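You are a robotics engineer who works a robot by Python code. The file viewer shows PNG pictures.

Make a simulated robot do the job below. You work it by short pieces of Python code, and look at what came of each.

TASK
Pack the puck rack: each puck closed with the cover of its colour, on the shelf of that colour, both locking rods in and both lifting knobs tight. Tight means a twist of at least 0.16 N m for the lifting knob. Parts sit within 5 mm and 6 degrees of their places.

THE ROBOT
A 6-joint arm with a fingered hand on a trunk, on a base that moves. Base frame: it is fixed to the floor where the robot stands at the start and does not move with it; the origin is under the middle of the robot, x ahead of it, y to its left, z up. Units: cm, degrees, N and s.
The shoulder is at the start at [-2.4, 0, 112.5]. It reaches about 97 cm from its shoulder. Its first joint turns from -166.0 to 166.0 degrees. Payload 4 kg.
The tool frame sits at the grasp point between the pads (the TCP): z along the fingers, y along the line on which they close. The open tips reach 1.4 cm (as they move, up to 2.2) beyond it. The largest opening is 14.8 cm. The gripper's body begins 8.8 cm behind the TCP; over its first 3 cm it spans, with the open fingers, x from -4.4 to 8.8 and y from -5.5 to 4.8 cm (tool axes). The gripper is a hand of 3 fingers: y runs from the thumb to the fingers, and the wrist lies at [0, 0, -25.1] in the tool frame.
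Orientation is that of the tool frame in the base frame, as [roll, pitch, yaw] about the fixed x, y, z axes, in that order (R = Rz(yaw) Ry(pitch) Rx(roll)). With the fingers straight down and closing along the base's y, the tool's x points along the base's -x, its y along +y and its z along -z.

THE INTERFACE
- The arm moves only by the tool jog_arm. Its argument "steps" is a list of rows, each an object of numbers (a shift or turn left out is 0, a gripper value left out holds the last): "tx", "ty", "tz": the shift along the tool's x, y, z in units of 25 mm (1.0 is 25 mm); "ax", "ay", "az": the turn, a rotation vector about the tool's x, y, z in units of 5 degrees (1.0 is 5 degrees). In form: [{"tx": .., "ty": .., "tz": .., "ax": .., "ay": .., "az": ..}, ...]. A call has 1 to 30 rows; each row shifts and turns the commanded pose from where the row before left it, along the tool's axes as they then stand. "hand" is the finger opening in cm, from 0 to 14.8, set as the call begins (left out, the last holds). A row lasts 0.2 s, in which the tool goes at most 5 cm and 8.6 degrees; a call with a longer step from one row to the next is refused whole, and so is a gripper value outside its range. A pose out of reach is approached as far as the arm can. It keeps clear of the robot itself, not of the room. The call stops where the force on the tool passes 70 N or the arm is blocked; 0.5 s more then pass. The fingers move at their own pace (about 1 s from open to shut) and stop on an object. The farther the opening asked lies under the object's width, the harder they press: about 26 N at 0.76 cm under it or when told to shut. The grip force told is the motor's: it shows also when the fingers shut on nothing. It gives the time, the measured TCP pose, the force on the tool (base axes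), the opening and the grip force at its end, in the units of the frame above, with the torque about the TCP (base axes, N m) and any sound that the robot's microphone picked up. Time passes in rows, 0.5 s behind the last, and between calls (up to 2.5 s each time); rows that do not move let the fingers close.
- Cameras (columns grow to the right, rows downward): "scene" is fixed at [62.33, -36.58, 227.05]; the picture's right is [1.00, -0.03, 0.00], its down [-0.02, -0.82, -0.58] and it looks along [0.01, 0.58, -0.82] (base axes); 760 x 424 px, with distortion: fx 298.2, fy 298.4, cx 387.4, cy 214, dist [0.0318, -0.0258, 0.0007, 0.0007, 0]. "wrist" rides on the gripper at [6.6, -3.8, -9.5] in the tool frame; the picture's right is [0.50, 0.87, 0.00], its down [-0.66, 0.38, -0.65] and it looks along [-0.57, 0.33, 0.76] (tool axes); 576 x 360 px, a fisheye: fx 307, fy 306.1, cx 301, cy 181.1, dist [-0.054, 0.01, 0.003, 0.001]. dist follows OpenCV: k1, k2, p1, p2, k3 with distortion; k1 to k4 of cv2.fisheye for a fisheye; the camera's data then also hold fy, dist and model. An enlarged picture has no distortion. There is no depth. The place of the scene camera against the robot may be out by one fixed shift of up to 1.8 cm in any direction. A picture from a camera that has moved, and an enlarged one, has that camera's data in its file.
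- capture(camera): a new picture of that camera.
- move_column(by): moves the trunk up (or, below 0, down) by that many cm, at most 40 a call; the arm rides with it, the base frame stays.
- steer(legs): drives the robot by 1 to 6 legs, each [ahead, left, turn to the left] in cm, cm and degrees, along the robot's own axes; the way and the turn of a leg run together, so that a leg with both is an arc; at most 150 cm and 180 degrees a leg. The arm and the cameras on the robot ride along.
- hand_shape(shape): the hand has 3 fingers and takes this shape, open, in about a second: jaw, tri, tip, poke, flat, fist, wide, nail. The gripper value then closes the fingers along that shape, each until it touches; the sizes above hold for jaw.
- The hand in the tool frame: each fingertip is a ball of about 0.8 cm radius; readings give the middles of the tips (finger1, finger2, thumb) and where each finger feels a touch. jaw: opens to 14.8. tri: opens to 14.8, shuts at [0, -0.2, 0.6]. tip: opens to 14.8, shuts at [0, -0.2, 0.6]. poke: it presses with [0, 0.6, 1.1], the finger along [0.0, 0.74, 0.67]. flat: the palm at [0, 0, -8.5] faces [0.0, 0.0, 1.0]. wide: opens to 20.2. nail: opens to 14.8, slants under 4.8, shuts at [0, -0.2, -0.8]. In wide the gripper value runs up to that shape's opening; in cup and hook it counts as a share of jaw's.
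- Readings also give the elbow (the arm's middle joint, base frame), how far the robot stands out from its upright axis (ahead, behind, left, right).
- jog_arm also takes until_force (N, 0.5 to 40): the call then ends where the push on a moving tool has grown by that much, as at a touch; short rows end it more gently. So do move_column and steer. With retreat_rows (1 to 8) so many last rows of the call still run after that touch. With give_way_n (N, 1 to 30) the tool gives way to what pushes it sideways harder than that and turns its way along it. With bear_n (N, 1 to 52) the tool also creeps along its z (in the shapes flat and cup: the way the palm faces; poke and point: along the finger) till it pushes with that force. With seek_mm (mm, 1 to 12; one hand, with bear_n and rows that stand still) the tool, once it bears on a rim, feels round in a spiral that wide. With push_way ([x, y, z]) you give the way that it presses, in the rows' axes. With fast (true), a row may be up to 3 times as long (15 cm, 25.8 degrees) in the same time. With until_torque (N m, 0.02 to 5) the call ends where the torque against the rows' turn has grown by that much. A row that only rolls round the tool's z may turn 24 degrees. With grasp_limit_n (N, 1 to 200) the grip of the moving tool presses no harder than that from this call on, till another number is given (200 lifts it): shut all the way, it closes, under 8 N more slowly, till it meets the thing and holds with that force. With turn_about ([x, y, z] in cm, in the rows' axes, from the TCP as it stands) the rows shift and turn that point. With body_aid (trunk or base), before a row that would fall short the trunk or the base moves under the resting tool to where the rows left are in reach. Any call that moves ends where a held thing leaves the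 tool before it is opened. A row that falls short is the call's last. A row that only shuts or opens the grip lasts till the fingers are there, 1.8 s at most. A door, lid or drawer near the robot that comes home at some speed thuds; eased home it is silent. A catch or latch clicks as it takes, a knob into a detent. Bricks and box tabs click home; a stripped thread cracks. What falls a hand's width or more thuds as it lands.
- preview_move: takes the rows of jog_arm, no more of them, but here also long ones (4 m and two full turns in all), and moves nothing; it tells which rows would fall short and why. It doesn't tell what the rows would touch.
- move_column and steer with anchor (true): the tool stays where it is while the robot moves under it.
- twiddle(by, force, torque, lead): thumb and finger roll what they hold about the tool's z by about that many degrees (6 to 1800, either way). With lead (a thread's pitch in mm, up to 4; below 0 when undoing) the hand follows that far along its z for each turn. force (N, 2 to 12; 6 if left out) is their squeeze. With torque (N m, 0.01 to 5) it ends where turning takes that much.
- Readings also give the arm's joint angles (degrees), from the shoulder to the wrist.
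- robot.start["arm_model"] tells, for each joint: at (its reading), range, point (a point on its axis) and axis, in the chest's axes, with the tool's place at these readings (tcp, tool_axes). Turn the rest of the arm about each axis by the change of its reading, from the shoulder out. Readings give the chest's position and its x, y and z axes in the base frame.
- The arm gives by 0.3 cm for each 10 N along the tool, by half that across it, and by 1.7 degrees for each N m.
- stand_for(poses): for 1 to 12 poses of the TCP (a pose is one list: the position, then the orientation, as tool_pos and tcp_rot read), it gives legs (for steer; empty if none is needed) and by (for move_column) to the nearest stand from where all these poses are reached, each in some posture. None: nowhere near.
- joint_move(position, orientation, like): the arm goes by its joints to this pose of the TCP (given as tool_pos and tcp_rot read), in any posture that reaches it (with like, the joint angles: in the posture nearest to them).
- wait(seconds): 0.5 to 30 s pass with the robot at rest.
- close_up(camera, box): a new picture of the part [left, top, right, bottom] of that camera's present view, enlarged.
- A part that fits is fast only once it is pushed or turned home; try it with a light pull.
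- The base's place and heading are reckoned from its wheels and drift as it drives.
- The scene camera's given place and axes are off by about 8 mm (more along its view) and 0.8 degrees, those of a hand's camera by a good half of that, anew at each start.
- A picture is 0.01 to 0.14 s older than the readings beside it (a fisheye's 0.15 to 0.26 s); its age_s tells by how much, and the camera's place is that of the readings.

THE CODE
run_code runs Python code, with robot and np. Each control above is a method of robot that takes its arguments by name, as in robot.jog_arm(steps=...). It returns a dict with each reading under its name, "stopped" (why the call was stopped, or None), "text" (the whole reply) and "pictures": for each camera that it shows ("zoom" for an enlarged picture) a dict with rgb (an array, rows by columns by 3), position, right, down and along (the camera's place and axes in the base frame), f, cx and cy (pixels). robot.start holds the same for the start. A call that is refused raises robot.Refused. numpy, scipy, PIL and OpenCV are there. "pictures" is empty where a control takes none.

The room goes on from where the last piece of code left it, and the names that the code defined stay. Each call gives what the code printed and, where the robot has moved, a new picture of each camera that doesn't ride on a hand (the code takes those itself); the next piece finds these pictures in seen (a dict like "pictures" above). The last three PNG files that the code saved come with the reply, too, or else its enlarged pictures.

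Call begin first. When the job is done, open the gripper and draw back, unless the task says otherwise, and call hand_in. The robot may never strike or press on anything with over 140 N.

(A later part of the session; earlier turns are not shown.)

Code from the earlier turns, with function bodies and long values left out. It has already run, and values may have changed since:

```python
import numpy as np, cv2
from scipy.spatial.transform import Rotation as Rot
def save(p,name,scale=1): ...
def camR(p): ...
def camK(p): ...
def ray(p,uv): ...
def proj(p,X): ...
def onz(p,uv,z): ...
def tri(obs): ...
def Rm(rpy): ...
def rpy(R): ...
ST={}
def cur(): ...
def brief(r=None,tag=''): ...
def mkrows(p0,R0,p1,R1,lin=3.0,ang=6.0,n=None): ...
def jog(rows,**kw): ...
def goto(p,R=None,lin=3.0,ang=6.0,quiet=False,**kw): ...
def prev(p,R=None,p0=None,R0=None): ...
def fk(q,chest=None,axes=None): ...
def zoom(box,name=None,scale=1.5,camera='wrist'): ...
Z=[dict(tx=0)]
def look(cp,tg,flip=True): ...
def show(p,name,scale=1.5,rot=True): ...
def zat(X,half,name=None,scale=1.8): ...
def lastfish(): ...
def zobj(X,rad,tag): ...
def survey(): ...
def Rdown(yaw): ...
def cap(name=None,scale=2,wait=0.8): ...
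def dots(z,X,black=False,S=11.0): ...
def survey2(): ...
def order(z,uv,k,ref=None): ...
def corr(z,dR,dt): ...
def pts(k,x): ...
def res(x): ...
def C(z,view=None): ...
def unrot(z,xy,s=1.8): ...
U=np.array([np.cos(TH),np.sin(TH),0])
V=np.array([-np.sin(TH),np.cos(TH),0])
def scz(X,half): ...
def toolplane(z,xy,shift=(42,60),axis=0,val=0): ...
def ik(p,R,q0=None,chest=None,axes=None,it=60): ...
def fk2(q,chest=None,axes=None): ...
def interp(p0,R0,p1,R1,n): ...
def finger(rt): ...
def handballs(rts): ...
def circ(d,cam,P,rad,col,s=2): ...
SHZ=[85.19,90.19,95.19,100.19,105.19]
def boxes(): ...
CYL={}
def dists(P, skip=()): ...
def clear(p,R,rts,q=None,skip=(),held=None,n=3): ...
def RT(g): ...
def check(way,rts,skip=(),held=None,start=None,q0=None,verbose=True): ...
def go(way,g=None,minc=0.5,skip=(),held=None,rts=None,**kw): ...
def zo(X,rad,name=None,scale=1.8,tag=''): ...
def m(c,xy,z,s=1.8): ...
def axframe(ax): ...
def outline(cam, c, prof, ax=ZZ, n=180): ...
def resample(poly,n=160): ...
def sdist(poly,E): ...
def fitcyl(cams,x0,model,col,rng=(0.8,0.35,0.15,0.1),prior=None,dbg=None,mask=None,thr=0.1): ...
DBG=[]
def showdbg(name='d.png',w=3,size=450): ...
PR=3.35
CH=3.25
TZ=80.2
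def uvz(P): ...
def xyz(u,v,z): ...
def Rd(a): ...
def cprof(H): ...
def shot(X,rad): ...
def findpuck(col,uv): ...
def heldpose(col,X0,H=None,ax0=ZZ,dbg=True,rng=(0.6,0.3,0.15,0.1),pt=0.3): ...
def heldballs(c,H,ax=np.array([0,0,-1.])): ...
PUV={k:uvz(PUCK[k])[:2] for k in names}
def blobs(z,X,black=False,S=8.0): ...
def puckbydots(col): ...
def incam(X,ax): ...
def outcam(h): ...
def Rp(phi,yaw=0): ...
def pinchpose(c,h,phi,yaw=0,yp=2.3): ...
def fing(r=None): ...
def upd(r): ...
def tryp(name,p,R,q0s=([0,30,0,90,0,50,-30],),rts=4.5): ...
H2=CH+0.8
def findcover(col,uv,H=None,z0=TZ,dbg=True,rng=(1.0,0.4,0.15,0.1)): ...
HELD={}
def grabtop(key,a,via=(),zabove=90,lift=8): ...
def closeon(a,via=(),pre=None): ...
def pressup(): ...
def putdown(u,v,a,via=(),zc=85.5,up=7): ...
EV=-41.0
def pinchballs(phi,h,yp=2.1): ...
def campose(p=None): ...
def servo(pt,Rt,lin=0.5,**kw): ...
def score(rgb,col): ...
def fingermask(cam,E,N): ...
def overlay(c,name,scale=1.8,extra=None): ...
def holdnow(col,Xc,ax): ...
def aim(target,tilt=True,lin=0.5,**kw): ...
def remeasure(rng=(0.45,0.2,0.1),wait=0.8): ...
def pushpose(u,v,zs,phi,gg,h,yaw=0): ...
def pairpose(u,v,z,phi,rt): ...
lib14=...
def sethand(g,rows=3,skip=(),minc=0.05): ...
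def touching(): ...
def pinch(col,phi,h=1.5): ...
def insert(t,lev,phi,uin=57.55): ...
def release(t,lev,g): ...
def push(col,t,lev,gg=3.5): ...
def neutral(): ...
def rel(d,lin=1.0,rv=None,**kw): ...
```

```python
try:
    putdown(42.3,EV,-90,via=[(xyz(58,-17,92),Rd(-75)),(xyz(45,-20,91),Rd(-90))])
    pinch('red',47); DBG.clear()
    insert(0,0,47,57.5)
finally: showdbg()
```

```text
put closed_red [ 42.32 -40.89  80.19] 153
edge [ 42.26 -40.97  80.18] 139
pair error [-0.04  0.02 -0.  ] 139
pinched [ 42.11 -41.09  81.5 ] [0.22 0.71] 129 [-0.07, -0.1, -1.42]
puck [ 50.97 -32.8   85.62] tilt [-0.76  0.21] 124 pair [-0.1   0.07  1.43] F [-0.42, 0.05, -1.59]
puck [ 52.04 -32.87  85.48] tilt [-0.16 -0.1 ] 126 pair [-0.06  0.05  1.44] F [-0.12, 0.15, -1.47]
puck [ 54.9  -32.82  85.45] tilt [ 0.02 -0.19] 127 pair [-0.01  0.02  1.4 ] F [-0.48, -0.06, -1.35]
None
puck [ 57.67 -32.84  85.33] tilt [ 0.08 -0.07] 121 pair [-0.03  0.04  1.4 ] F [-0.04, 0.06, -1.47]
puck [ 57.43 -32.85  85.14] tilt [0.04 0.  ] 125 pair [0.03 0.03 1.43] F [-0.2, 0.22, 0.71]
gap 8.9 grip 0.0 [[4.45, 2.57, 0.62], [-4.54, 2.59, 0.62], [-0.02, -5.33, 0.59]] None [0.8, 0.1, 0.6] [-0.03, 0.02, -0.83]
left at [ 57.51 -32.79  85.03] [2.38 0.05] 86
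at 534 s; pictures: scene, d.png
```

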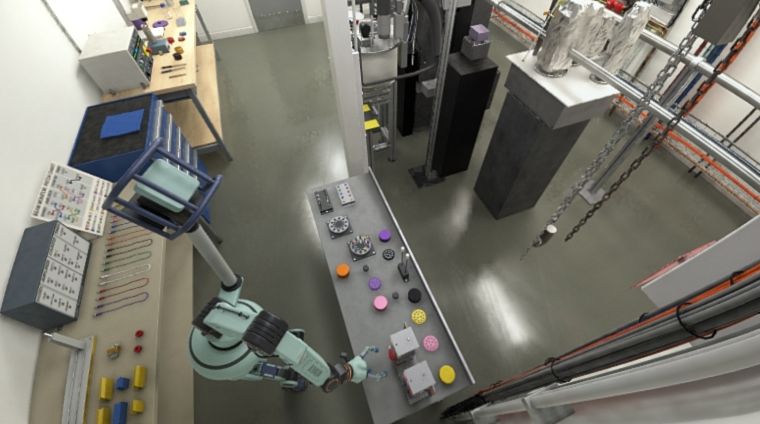

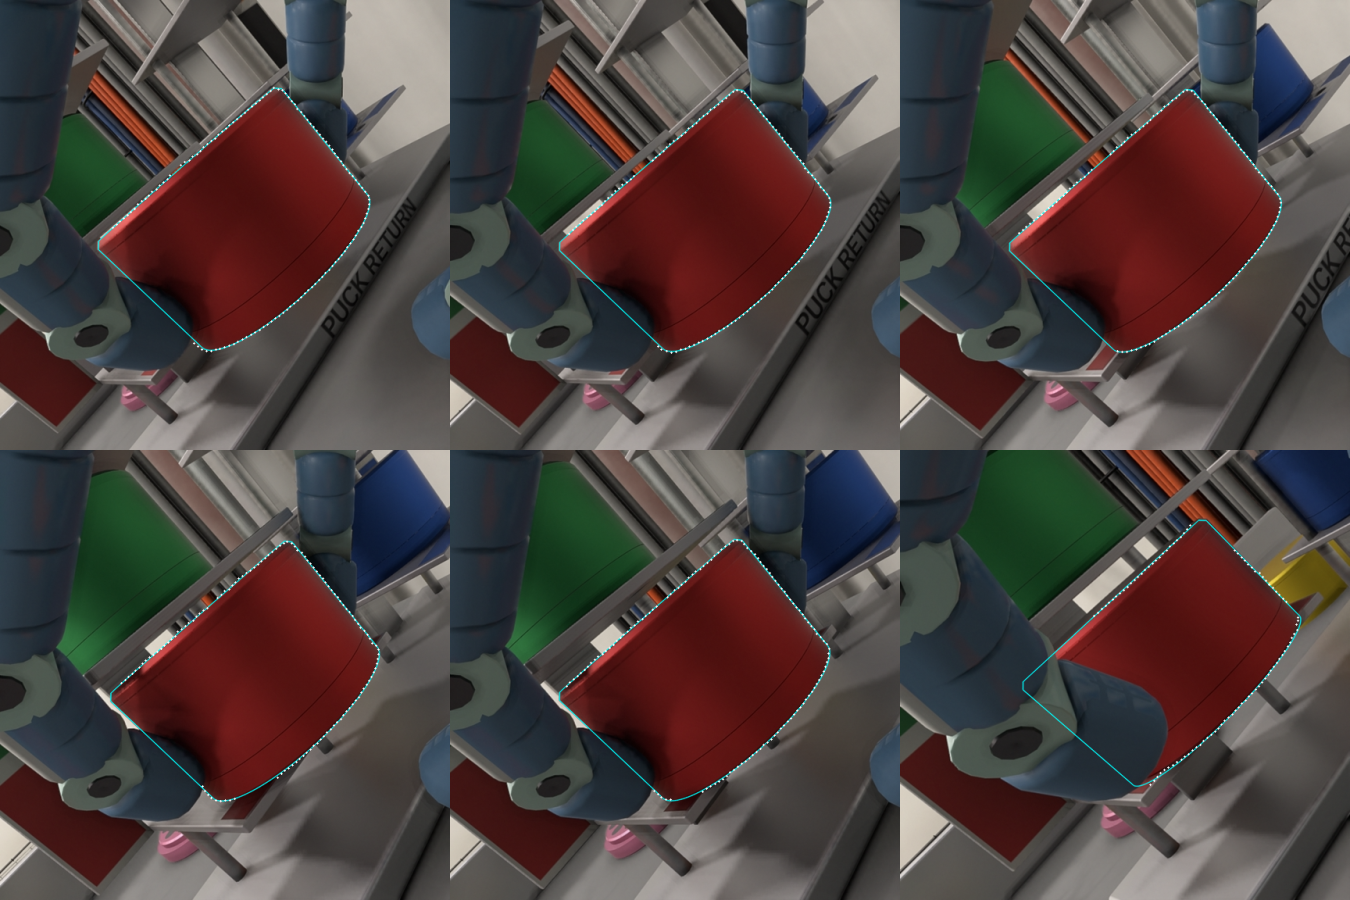

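```python
try:
    push('red',0,0); neutral()
    grabtop('closed_orange',-90,via=[(xyz(44,-15,92),Rd(-90))],zabove=91)
    putdown(42.15,EV,-90,via=[(xyz(44,-30,90),Rd(-90))])
    pinch('orange',50)
finally: showdbg()
```

```text
push True [ 57.83 -33.04  86.65] [-0.48, -0.28, -0.26]
seated [61.43 -0.08 -0.03] 126
closed_orange [48.15 15.18 80.2 ] 155
gap 5.97 grip 19.8 [[3.28, 1.92, 0.65], [-3.21, 1.98, 0.64], [-0.04, -3.7, 0.64]] [[2.74, 1.66, 0.61], [-2.99, 1.68, 0.57], [-0.04, -3.29, 0.62]] [0.2, 0.1, 0.1] [0.01, 0.01, 0.12]
held [-0.18  0.07  3.41] [-0.44  0.18] 131 [-0.17, -0.15, -1.39]
put closed_orange [ 42.22 -41.04  80.3 ] 160
edge [ 42.09 -40.94  80.17] 139
pair error [-0.06  0.23 -0.05] 143
pinched [ 41.93 -41.13  81.47] [1.55 0.17] 125 [0.18, 0.19, -1.31]
at 599 s; pictures: scene, d.png
```

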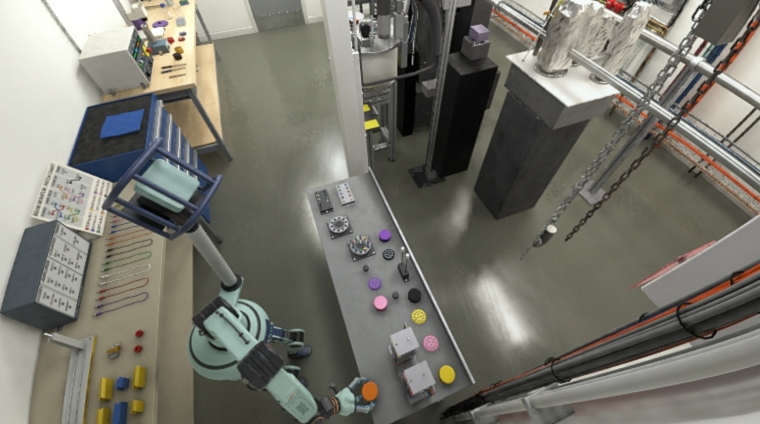

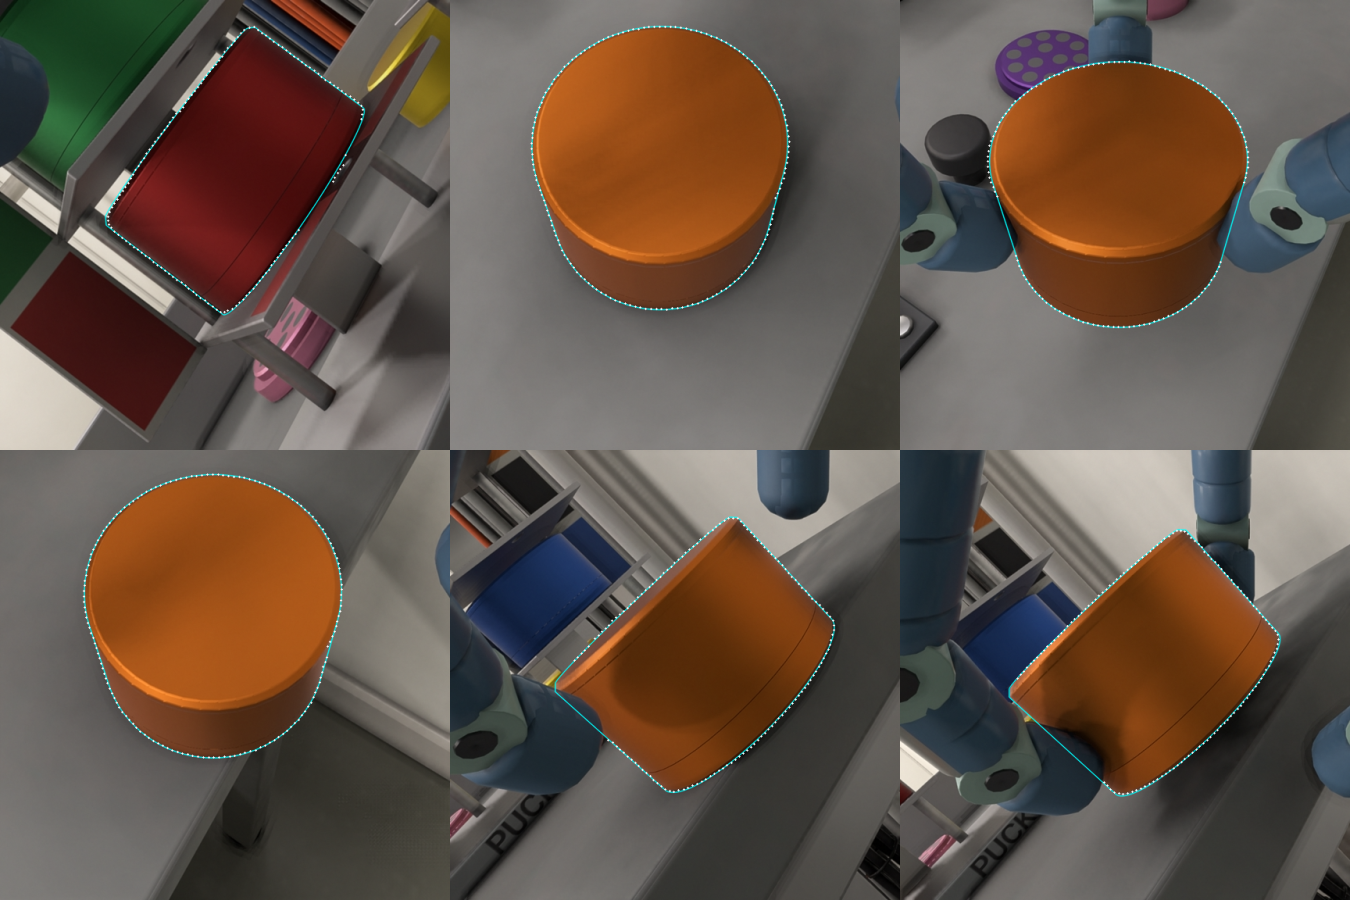

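```python
try:
    insert(1,2,50); push('orange',1,2); neutral()
finally: showdbg(w=4,size=380)
```

```text
puck [ 50.85 -45.66  95.99] tilt [-1.16  0.2 ] 117 pair [0.06 0.03 1.38] F [0.24, 0.06, -1.27]
puck [ 51.86 -46.    95.35] tilt [ 0.57 -0.27] 115 pair [0.05 0.01 1.42] F [0.0, 0.2, -1.61]
puck [ 52.12 -45.96  95.61] tilt [-0.01  0.18] 115 pair [-0.   -0.01  1.39] F [0.22, 0.01, -1.52]
puck [ 54.96 -46.03  95.53] tilt [ 0.68 -0.05] 121 pair [ 0.03 -0.04  1.43] F [0.12, -0.04, -1.36]
None
puck [ 57.71 -45.93  95.12] tilt [ 0.67 -0.05] 116 pair [ 0.02 -0.01  1.47] F [-0.23, -0.03, -1.22]
puck [ 57.7  -45.94  95.1 ] tilt [ 0.52 -0.2 ] 118 pair [ 0.02 -0.02  1.44] F [0.17, 0.23, 0.93]
gap 8.88 grip 0.1 [[4.52, 2.61, 0.63], [-4.7, 2.69, 0.61], [0.1, -5.4, 0.63]] None [-0.1, 0.5, 0.1] [0.07, -0.01, -0.85]
left at [ 56.53 -45.    95.41] [ 0.55 -0.58] 71
Traceback (most recent call last):
  File "code70", line 3, in <module>
    insert(1,2,50); push('orange',1,2); neutral()
    ~~~~~~^^^^^^^^
RuntimeError: check the puck
at 626 s; pictures: scene, d.png
```

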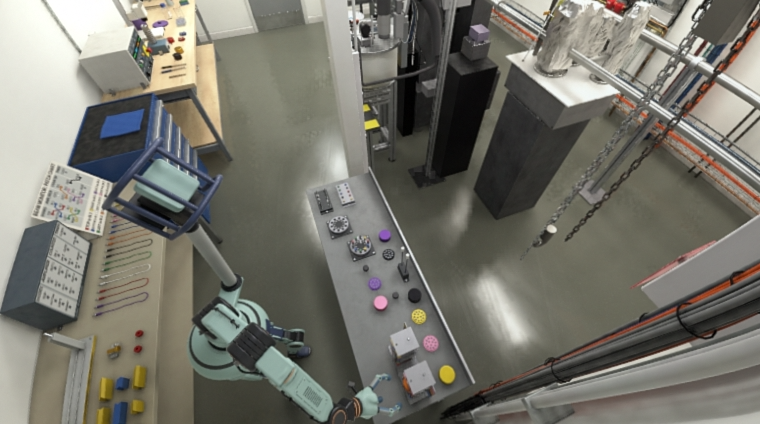

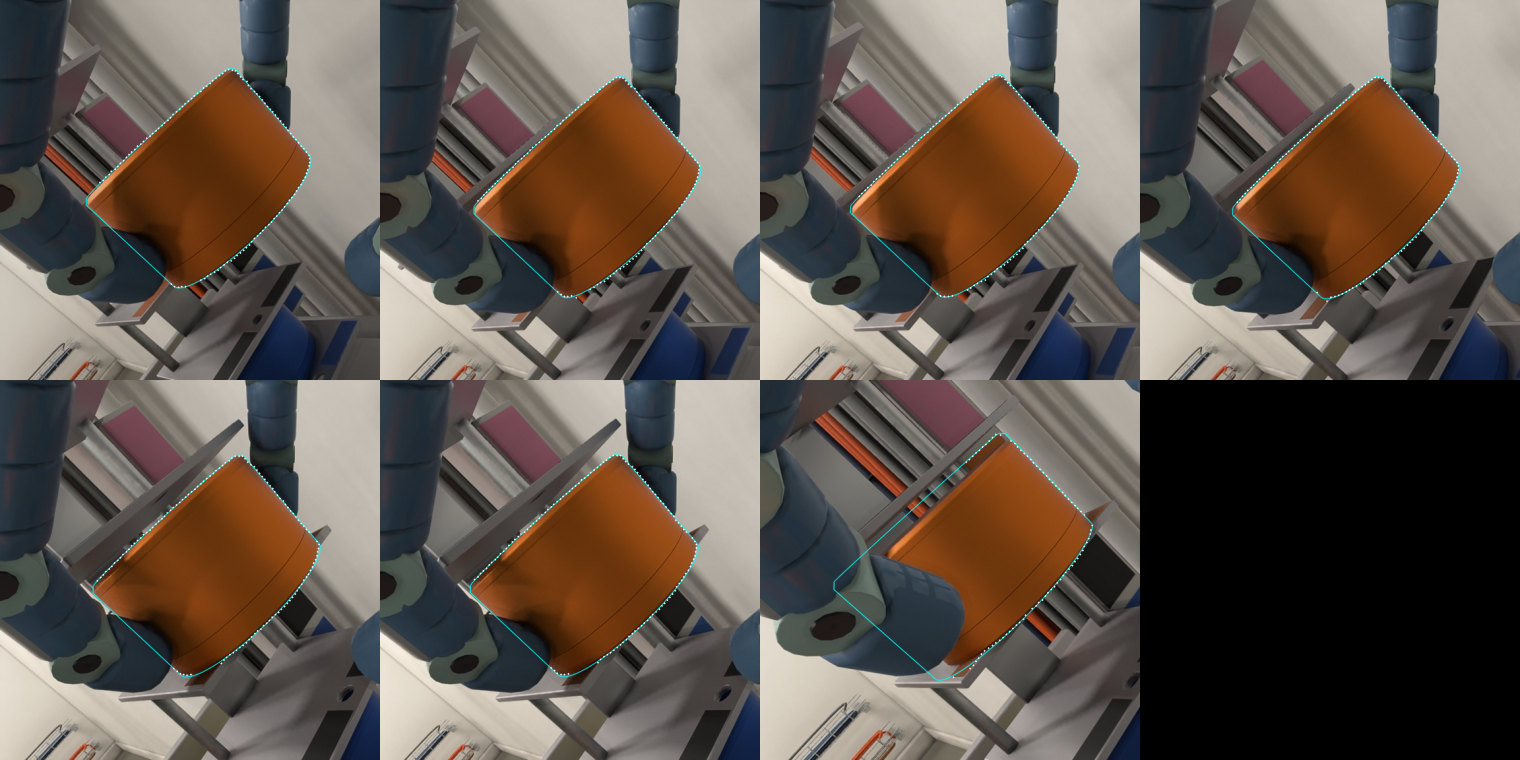

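```python
x,n=findcover('orange',(57.7,-45.94),H2,z0=SHZ[2],rng=(0.25,0.15,0.1)); g=uvz(x); print(g,n)
src=lib14.replace("Xc,ax,n=heldpose(col,xyz(g[0],g[1],SHZ[lev]),H2,pt=1); g=uvz(Xc); print('left at',g,np.degrees([ax@U,ax@V]),n)","Xc,n=findcover(col,g,H2,z0=SHZ[lev],rng=(0.25,0.15,0.1)); g=uvz(Xc); print('left at',g,n)").replace("H2,rng=(0.5,0.25,0.1),pt=3)","H2,rng=(0.25,0.15,0.1),pt=3)")
lib14=src; exec(lib14)
try:
    assert n>60 and g[0]>57.2
    CYL['shelf_orange']=(g[0],g[1],PR,SHZ[2],SHZ[2]+H2)
    push('orange',1,2); neutral()
finally: showdbg(size=576)
```

```text
[ 58.22 -45.93  94.99] 87
push True [ 57.67 -45.64  96.68] [-0.73, -2.08, -0.22]
seated [61.3   0.17 -0.03] 99
at 648 s; pictures: scene, d.png
```

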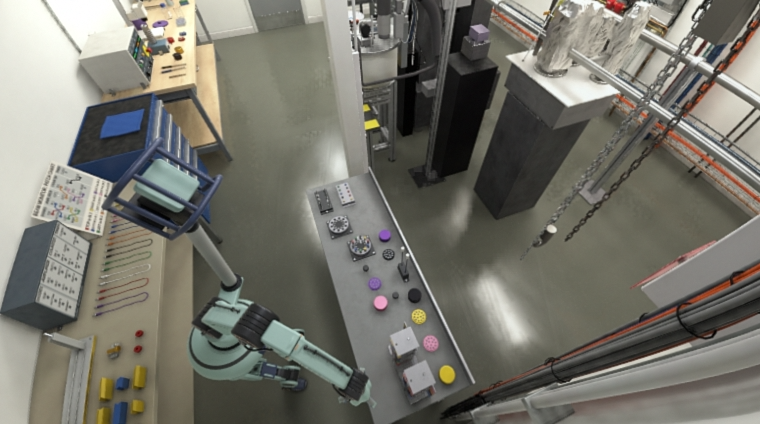

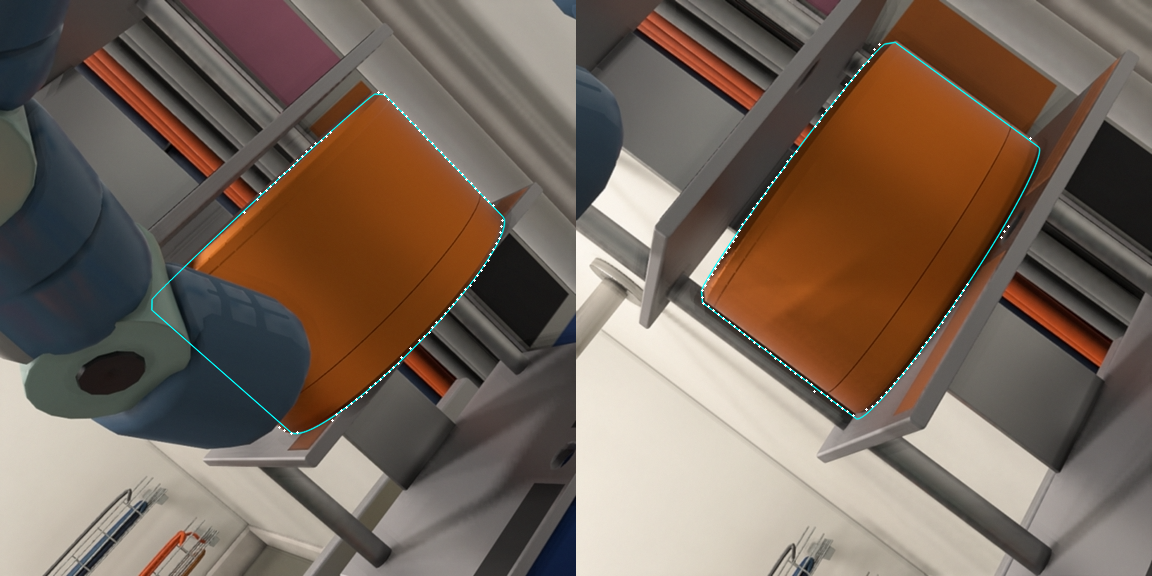

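```python
go([(xyz(38,-25,108),Rd(-70)),(np.array([28,6,114.]),Rd(-45))])
upd(robot.hand_shape(shape='wide'))
r=upd(robot.steer(legs=[[21,0,0]])); print(r['text'])
cap('a.png',wait=2)
for k in('purple','black','yellow','pink'):
    f=findpuck(k,PUV[k]); print(k,PUV[k],f and uvz(np.array(f)))
```

```text
t: 655.1
tool_pos: [49.13, 5.93, 113.94]
tcp_rot: [179.8, -0.2, 156.1]
wrist_force: [-0.6, 0.5, -0.8]
torque: [-0.01, 0.01, -0.01]
finger_gap: 20.07
grip_force: 0.1
shape: wide
fingertips: [[9.49, 5.51, -1.16], [-9.36, 5.44, -1.2], [-0.07, -10.91, -1.43]]
joint angles: [-12.4, -16.1, 0.0, 123.7, -1.6, 64.9, -53.4]
elbow: [17.2, -1.36, 150.18]
trunk travel left (down, up): [-27.5, 4.2]
robot x, y, heading: [20.87, 0.01, -0.2]
stands out: [40.1, 27.8, 34.6, 26.0]
chest position: [15.75, -0.06, 112.97]
chest axes: [[0.9912, -0.0023, -0.1327], [0.0023, 1.0, 0.0], [0.1327, -0.0003, 0.9912]]
purple [61.1   2.98] [[61.03  3.   81.4 ]
 [61.03  3.   81.41]]
black [74.28 15.79] [[74.22 15.79 81.4 ]
 [74.23 15.79 81.39]]
yellow [ 74.76 -20.75] [[ 74.67 -20.75  81.4 ]
 [ 74.67 -20.75  81.39]]
pink [ 74.48 -33.65] None
at 657 s; pictures: scene, a.png
```

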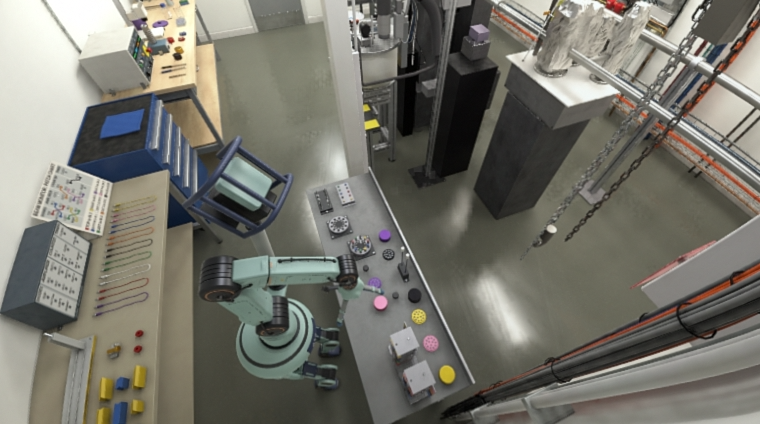

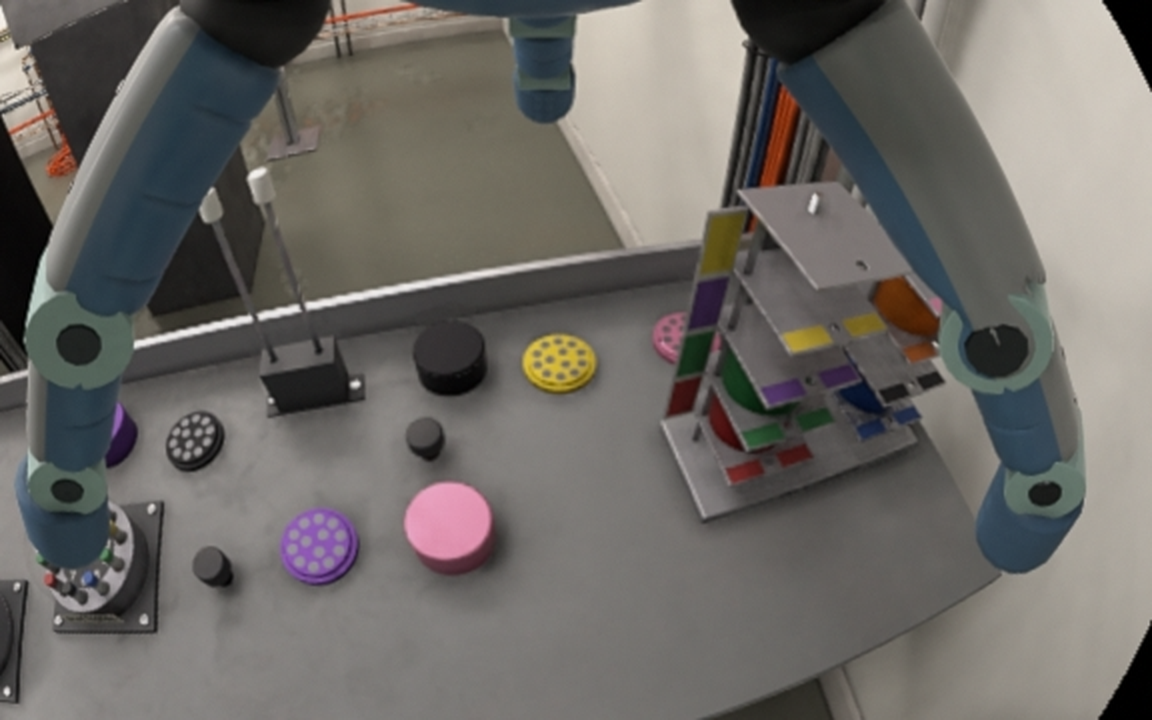

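```python
upd(robot.hand_shape(shape='jaw'))
HB=heldballs(np.array([0,0,2.6]),CH); R=Rd(-90); st=(xyz(60,-8,91),R); q0=ik(*st,[0,30,0,100,0,40,0])[0]; print(q0)
check([(xyz(74.5,-15,92),R),(xyz(74.5,-33.7,88.6),R),(xyz(74.5,-33.7,83.5),R)],3.8,skip=('puck_pink','cover_pink','table'),held=HB,start=st,q0=q0)
check([(xyz(74.5,-15,92),R),(xyz(74.8,-33.7,91),R),(xyz(75,-47.6,90),R),(xyz(75,-47.6,82.8),R)],5.45,skip=('cover_yellow','cover_pink','table'),start=st,q0=q0)
try:
    grabtop('cover_pink',-90,via=[(xyz(58,-8,104),Rd(-90))])
finally: showdbg()
```

```text
[-20.61  21.62   0.   119.78  -5.1   31.58   3.12]
check: clear (2.39, 'spine0', 'f2_l0') ikerr 0.00 jump 4 lim 30 |q6|min 33 q [  3.  52.   0.  71.   1.  50. -25.]
check: clear (2.07, 'shelf1_4', 'forearm') ikerr 0.00 jump 6 lim 30 |q6|min 33 q [ 14.  69.   0.  37.   2.  67. -36.]
cover_pink [60.02 -8.02 80.29] 162
gap 6.05 grip 19.8 [[3.21, 1.85, 0.61], [-3.32, 1.88, 0.59], [-0.08, -3.73, 0.45]] [[2.82, 1.64, 0.58], [-2.93, 1.68, 0.52], [0.08, -3.36, 0.51]] [0.5, -0.5, 0.1] [-0.09, -0.02, 0.15]
held [ 0.15 -0.03  2.58] [0.04 0.19] 133 [0.01, -0.23, -0.6]
at 671 s; pictures: scene, d.png
```

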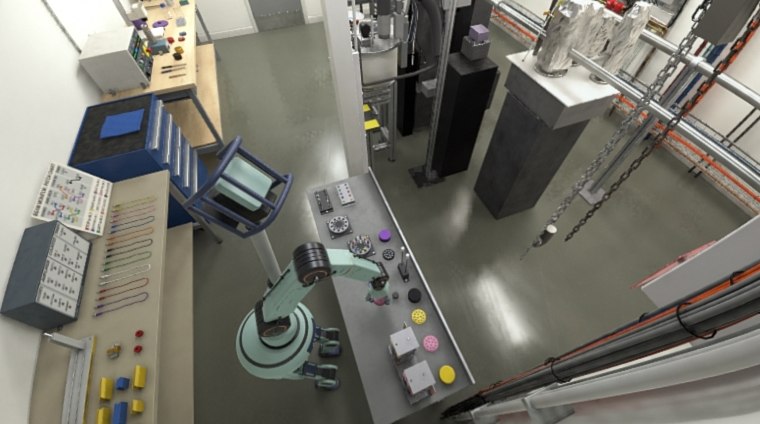

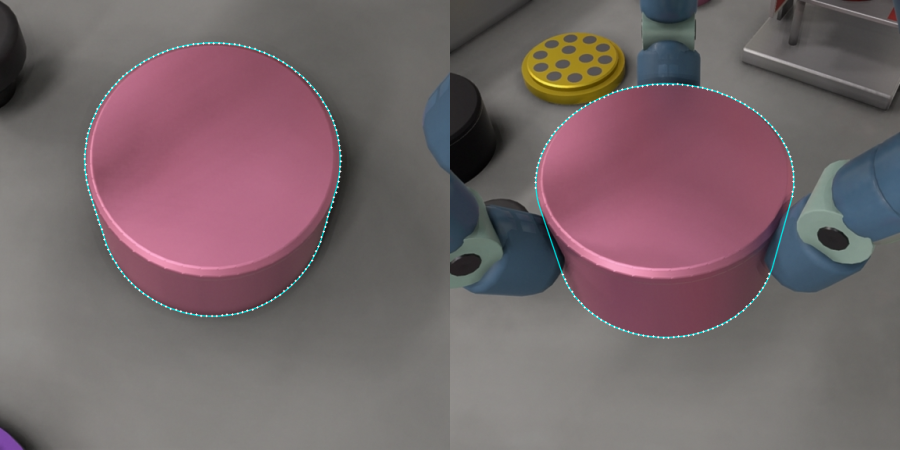

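```python
R=Rd(-90)
try:
    go([(xyz(74.3,-17,92),R)],held=HELD['balls'],rts=3.8,lin=2)
    go([(xyz(74.5,-33.7,90),R)],held=HELD['balls'],rts=3.8,lin=1.0,until_force=8)
    closeon(-90)
finally: showdbg()
z=zoom([370,270,480,410],'a.png',1.5,camera='scene')
```

```text
offset [-0.09 -0.01 -4.53] 3
touch at [ 74.3  -33.59  81.05] [0.15, 0.44, 0.88] True
press [81.42, -4.27, 83.54] [-0.1, 0.5, 17.2]
closed: weight [-0.29, 0.04, -1.31] [0.2  0.09 3.25] [ 0.01 -0.8 ] 137
at 693 s; pictures: scene, d.png, a.png
```

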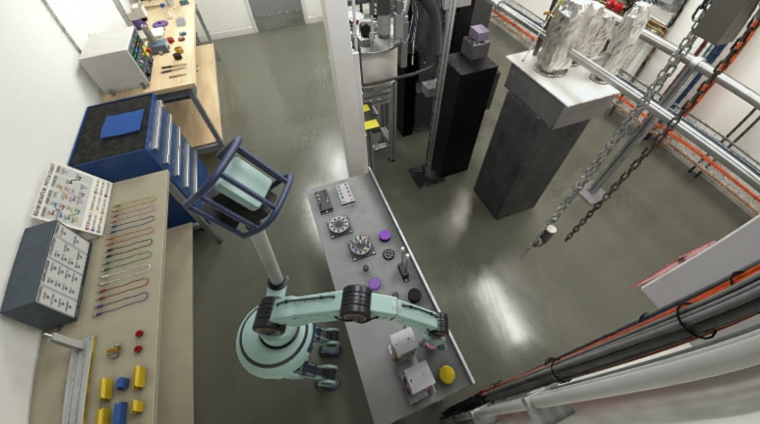

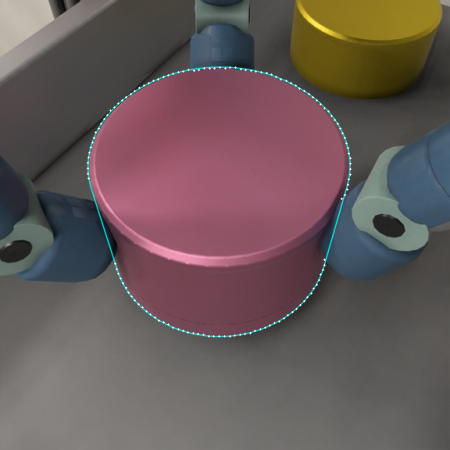

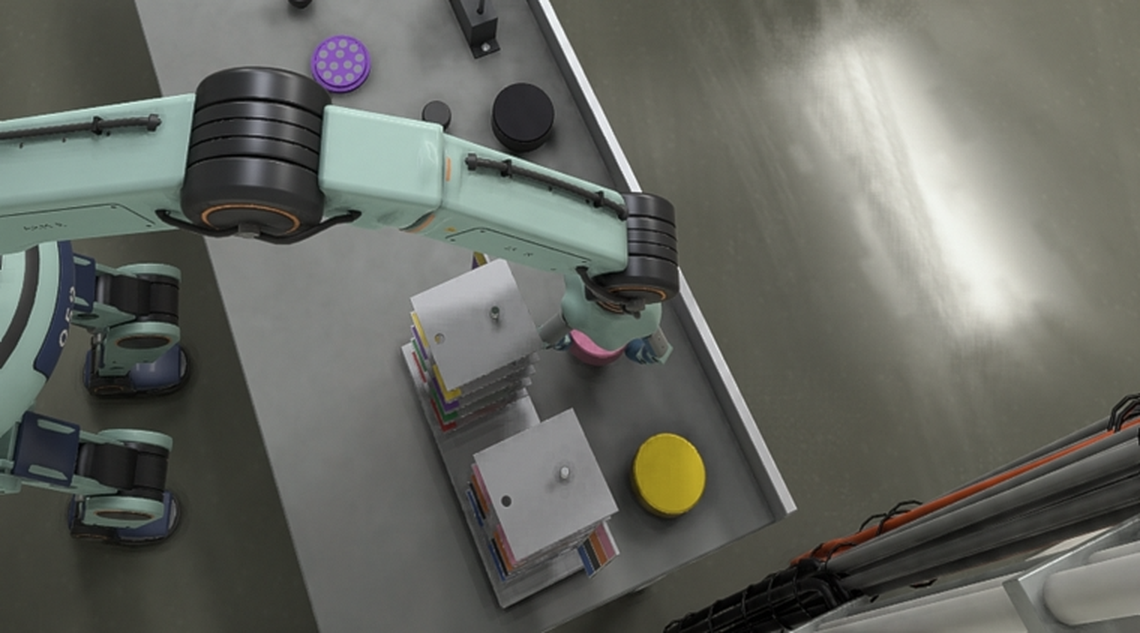

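```python
try:
    x,n=findcover('yellow',(74.9,-47.6),CH); g=uvz(x); print(g,n)
    if n>50: CYL['cover_yellow']=(g[0],g[1],PR,TZ,TZ+CH)
    go([(xyz(74.4,-33.6,91),R),(xyz(74.3,-16,92),R)],held=HELD['balls'],rts=3.8,lin=1.2,until_force=8)
    putdown(59,-17,-90,via=[(xyz(60,-15,92),R)])
    u,v=CYL['cover_yellow'][:2]
    check([(xyz(62,-15,92),R),(xyz(74.3,-16,92),R),(xyz(74.7,-33.7,91),R),(xyz(u,v,90),R),(xyz(u,v,82.8),R)],5.45,skip=('cover_yellow','table'))
finally: showdbg()
```

```text
[ 74.67 -47.49  80.26] 162
put closed_pink [ 59.35 -16.99  80.2 ] 161
check: clear (1.98, 'spine0', 'f2_l0') ikerr 0.00 jump 5 lim 30 |q6|min 33 q [ 14.  68.   0.  39.   2.  66. -36.]
at 714 s; pictures: scene, d.png
```

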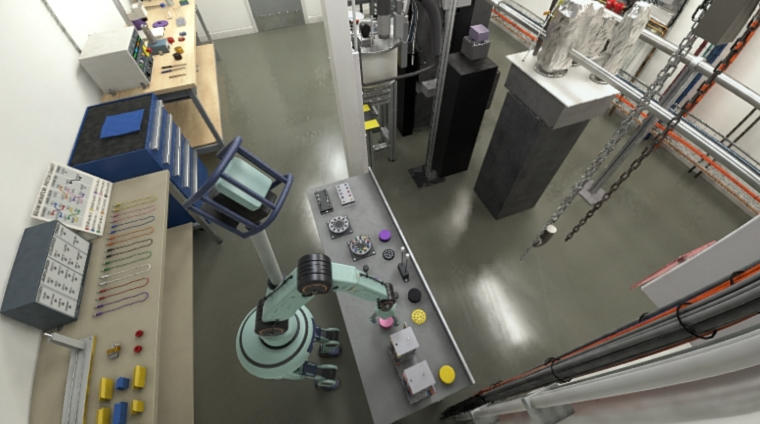

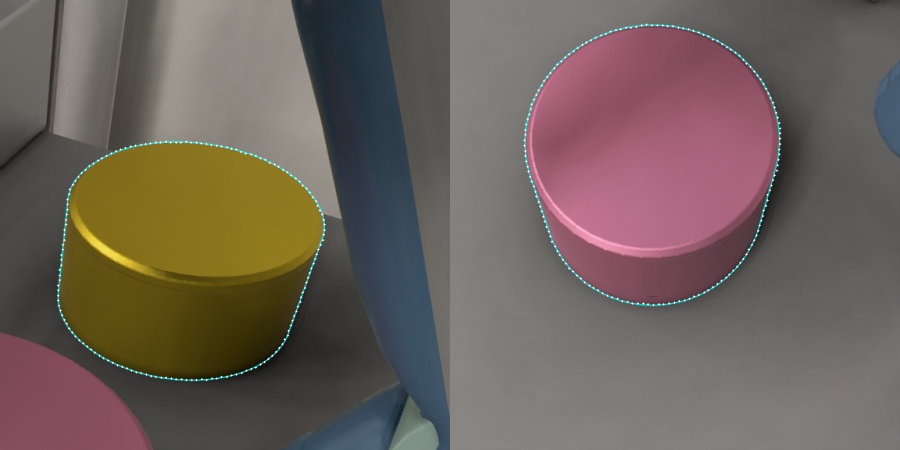

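```python
try:
    go([(xyz(62,-15,92),R),(xyz(74.3,-16,92),R)],lin=2)
    go([(xyz(74.7,-33.7,91),R),(xyz(u,v,90),R)],lin=1.0,until_force=8)
    grabtop('cover_yellow',-90)
    go([(xyz(74.7,-33.7,91),R),(xyz(74.7,-21,90),R)],held=HELD['balls'],rts=3.8,lin=1.0,until_force=8)
    closeon(-100)
finally: showdbg()
```

```text
cover_yellow [ 74.64 -47.61  80.44] 150
gap 6.13 grip 20.4 [[3.28, 1.88, 0.46], [-3.39, 1.99, 0.48], [0.05, -3.68, 0.51]] [[2.84, 1.68, 0.51], [-3.0, 1.73, 0.5], [0.02, -3.13, 0.43]] [0.4, -0.1, -0.4] [-0.02, 0.28, 0.07]
held [-0.2  -0.01  2.72] [-0.07  0.56] 136 [0.14, 0.15, -0.53]
offset [-0.14 -0.17 -4.56] 2
touch at [ 74.66 -20.75  81.08] [-0.21, -0.02, 0.97] True
press [77.04, 8.06, 83.53] [-2.4, -0.8, 17.4]
closed: weight [-0.16, -0.19, -1.4] [-0.04  0.04  3.56] [ 0.43 -0.47] 138
at 763 s; pictures: scene, d.png
```

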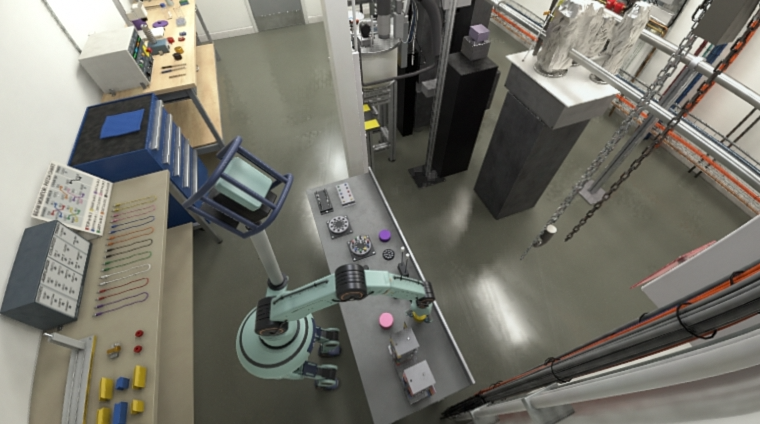

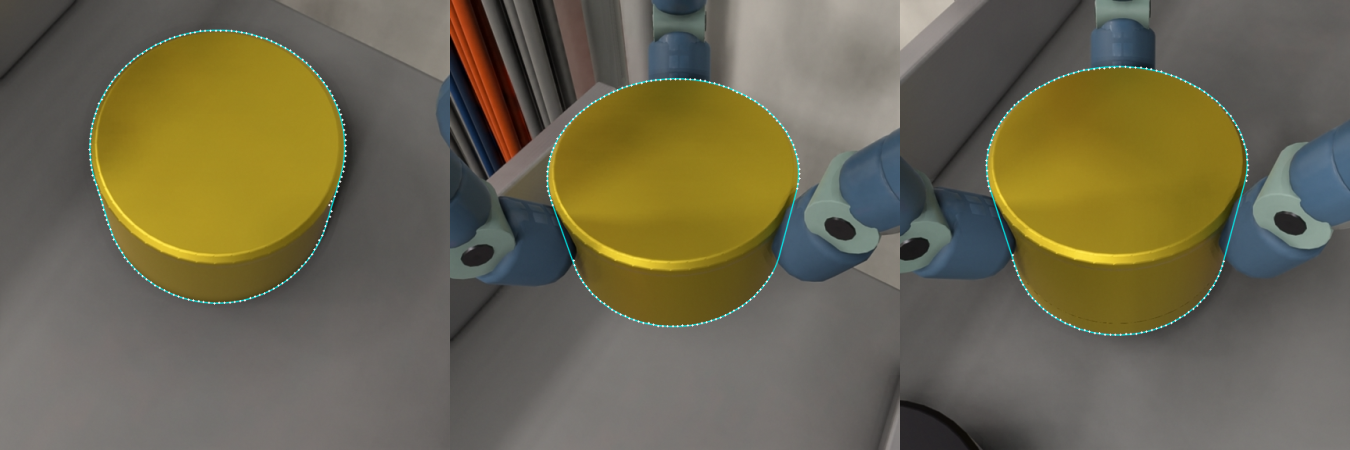

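```python
try:
    putdown(54.5,-6.5,-90,via=[(xyz(74,-18,92),Rd(-100)),(xyz(64,-12,92),R)]); DBG.clear()
    grabtop('cover_black',-90,via=[(xyz(66,-12,92),R)])
finally: showdbg(size=576)
```

```text
put closed_yellow [54.58 -6.58 80.19] 159
cover_black [ 77.18 -10.99  80.01] 143
gap 6.16 grip 20.3 [[3.19, 1.94, 0.49], [-3.42, 1.98, 0.49], [0.01, -3.73, 0.5]] [[2.9, 1.67, 0.61], [-3.01, 1.72, 0.57], [-0.08, -3.18, 0.48]] [-0.2, -0.3, 0.8] [-0.02, -0.15, 0.2]
held [-0.22 -0.    2.66] [-0.42  0.06] 133 [-0.05, 0.04, -0.56]
at 787 s; pictures: scene, d.png
```

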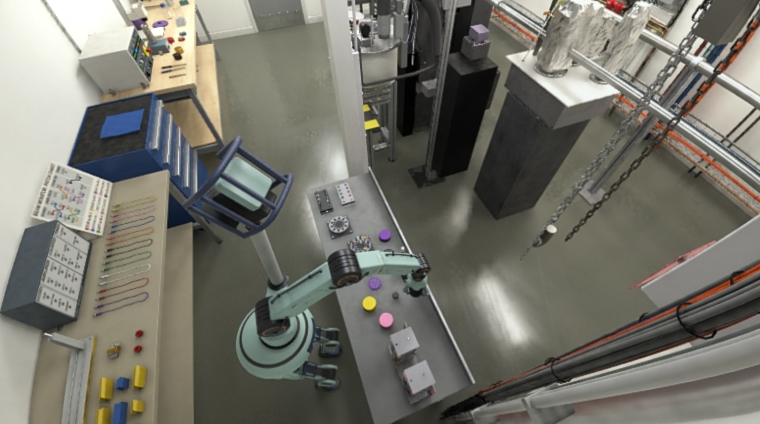

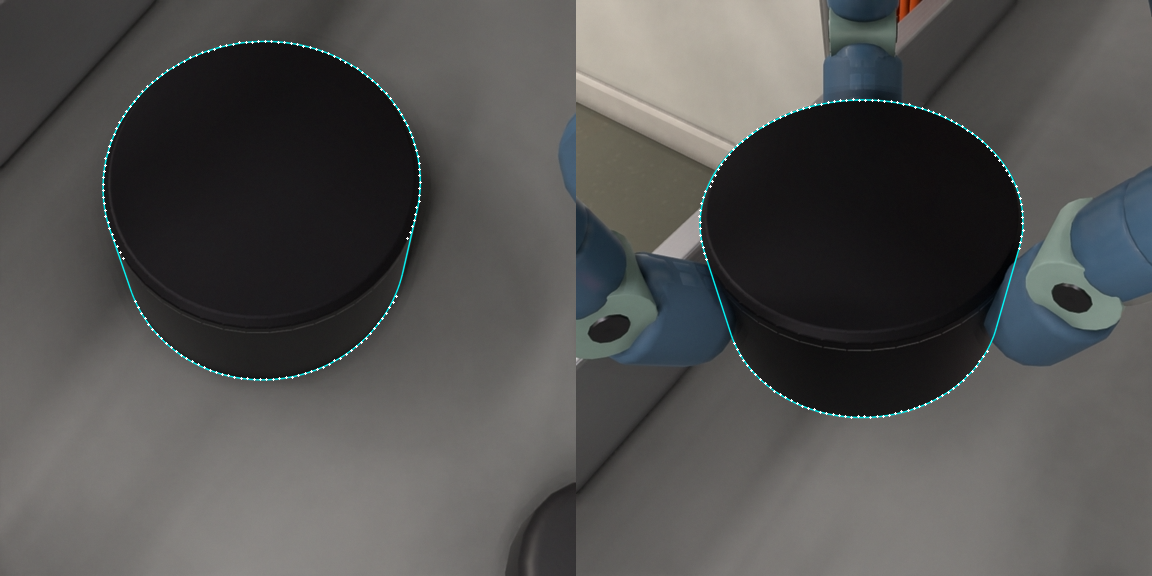

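```python
try:
    closeon(-90,via=[(xyz(66,-11,93),R),(xyz(66,12,94),R),(xyz(74.2,15.8,92),R)])
    putdown(49,14.5,-90,via=[(xyz(74.2,15.8,94),R),(xyz(65,12,95),R),(xyz(50,13,93),R)])
finally: showdbg(size=576)
```

```text
offset [-0.07 -0.19 -4.79] 3
touch at [74.5  15.9  81.31] [-0.12, 0.15, 1.15] True
Traceback (most recent call last):
  File "code78", line 3, in <module>
    closeon(-90,via=[(xyz(66,-11,93),R),(xyz(66,12,94),R),(xyz(74.2,15.8,92),R)])
    ~~~~~~~^^^^^^^^^^^^^^^^^^^^^^^^^^^^^^^^^^^^^^^^^^^^^^^^^^^^^^^^^^^^^^^^^^^^^^
RuntimeError: not over the boss
at 798 s; pictures: scene, 1024_zoom.png
```

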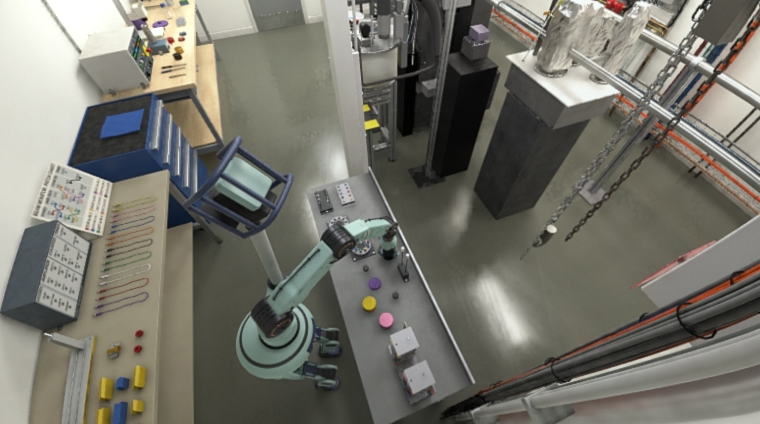

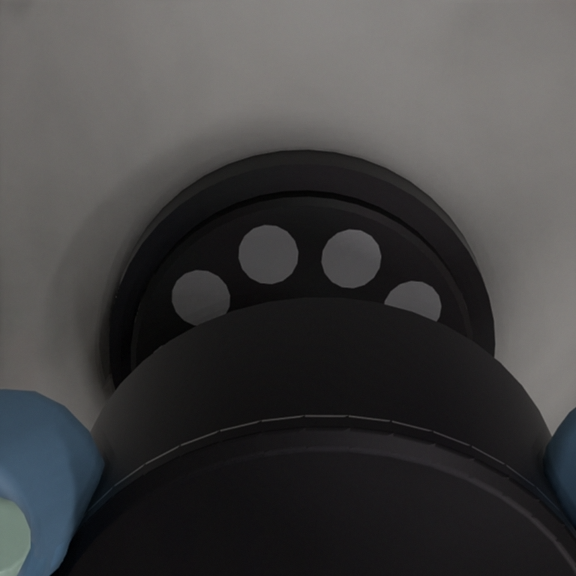

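```python
def boost(c,g=0.5): 
    q=dict(c); q['rgb']=(255*(c['rgb']/255.)**g).astype(np.uint8); return q
cap(); Xc,ax=outcam(HELD['cam']); print(uvz(Xc),ST['mean force'],ST['torque'],ST['tool_pos'])
c=shot(xyz(*PUV['black'],81.5),4.3); show(boost(c),'a.png',1.8)
```

```text
[74.5  15.9  81.31] [-0.1, 0.06, 0.91] [-0.03, 0.02, -0.01] [63.43, 42.28, 83.79]
at 799 s; pictures: scene, a.png
```

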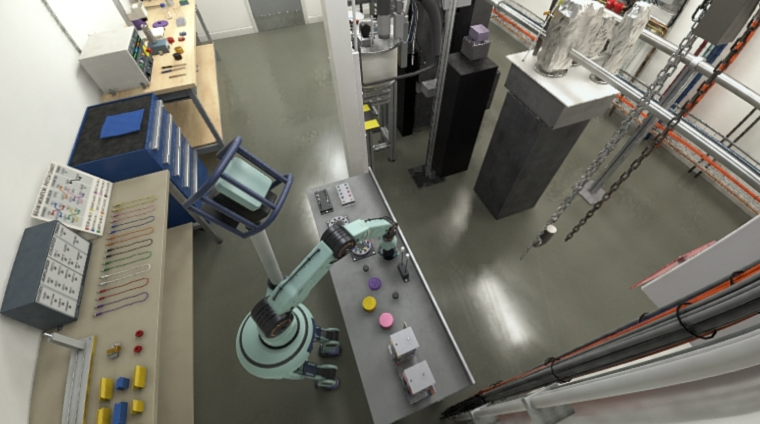

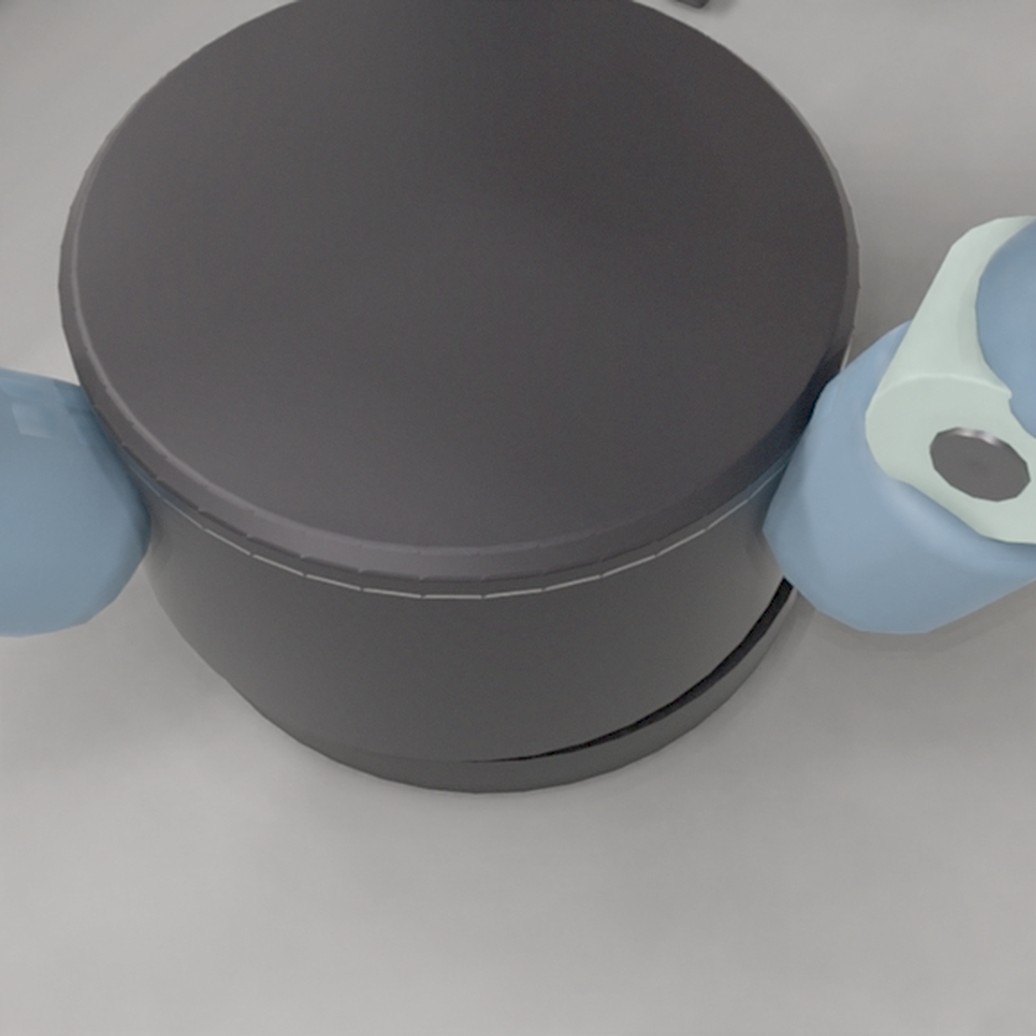

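```python
rel([0,0,0.6],lin=0.2); rel(-0.26*U-0.11*V,lin=0.15,rest=2)
r=rel([0,0,-1.4],lin=0.1,until_force=3); cap(); Xc,ax=outcam(HELD['cam']); print(uvz(Xc),ST['mean force'],r['stopped'] is not None)
c=shot(xyz(*PUV['black'],81.5),4.3); show(boost(c),'a.png',1.5)
```

```text
[74.21 15.79 81.01] [-0.24, 0.23, 0.03] True
at 805 s; pictures: scene, a.png
```

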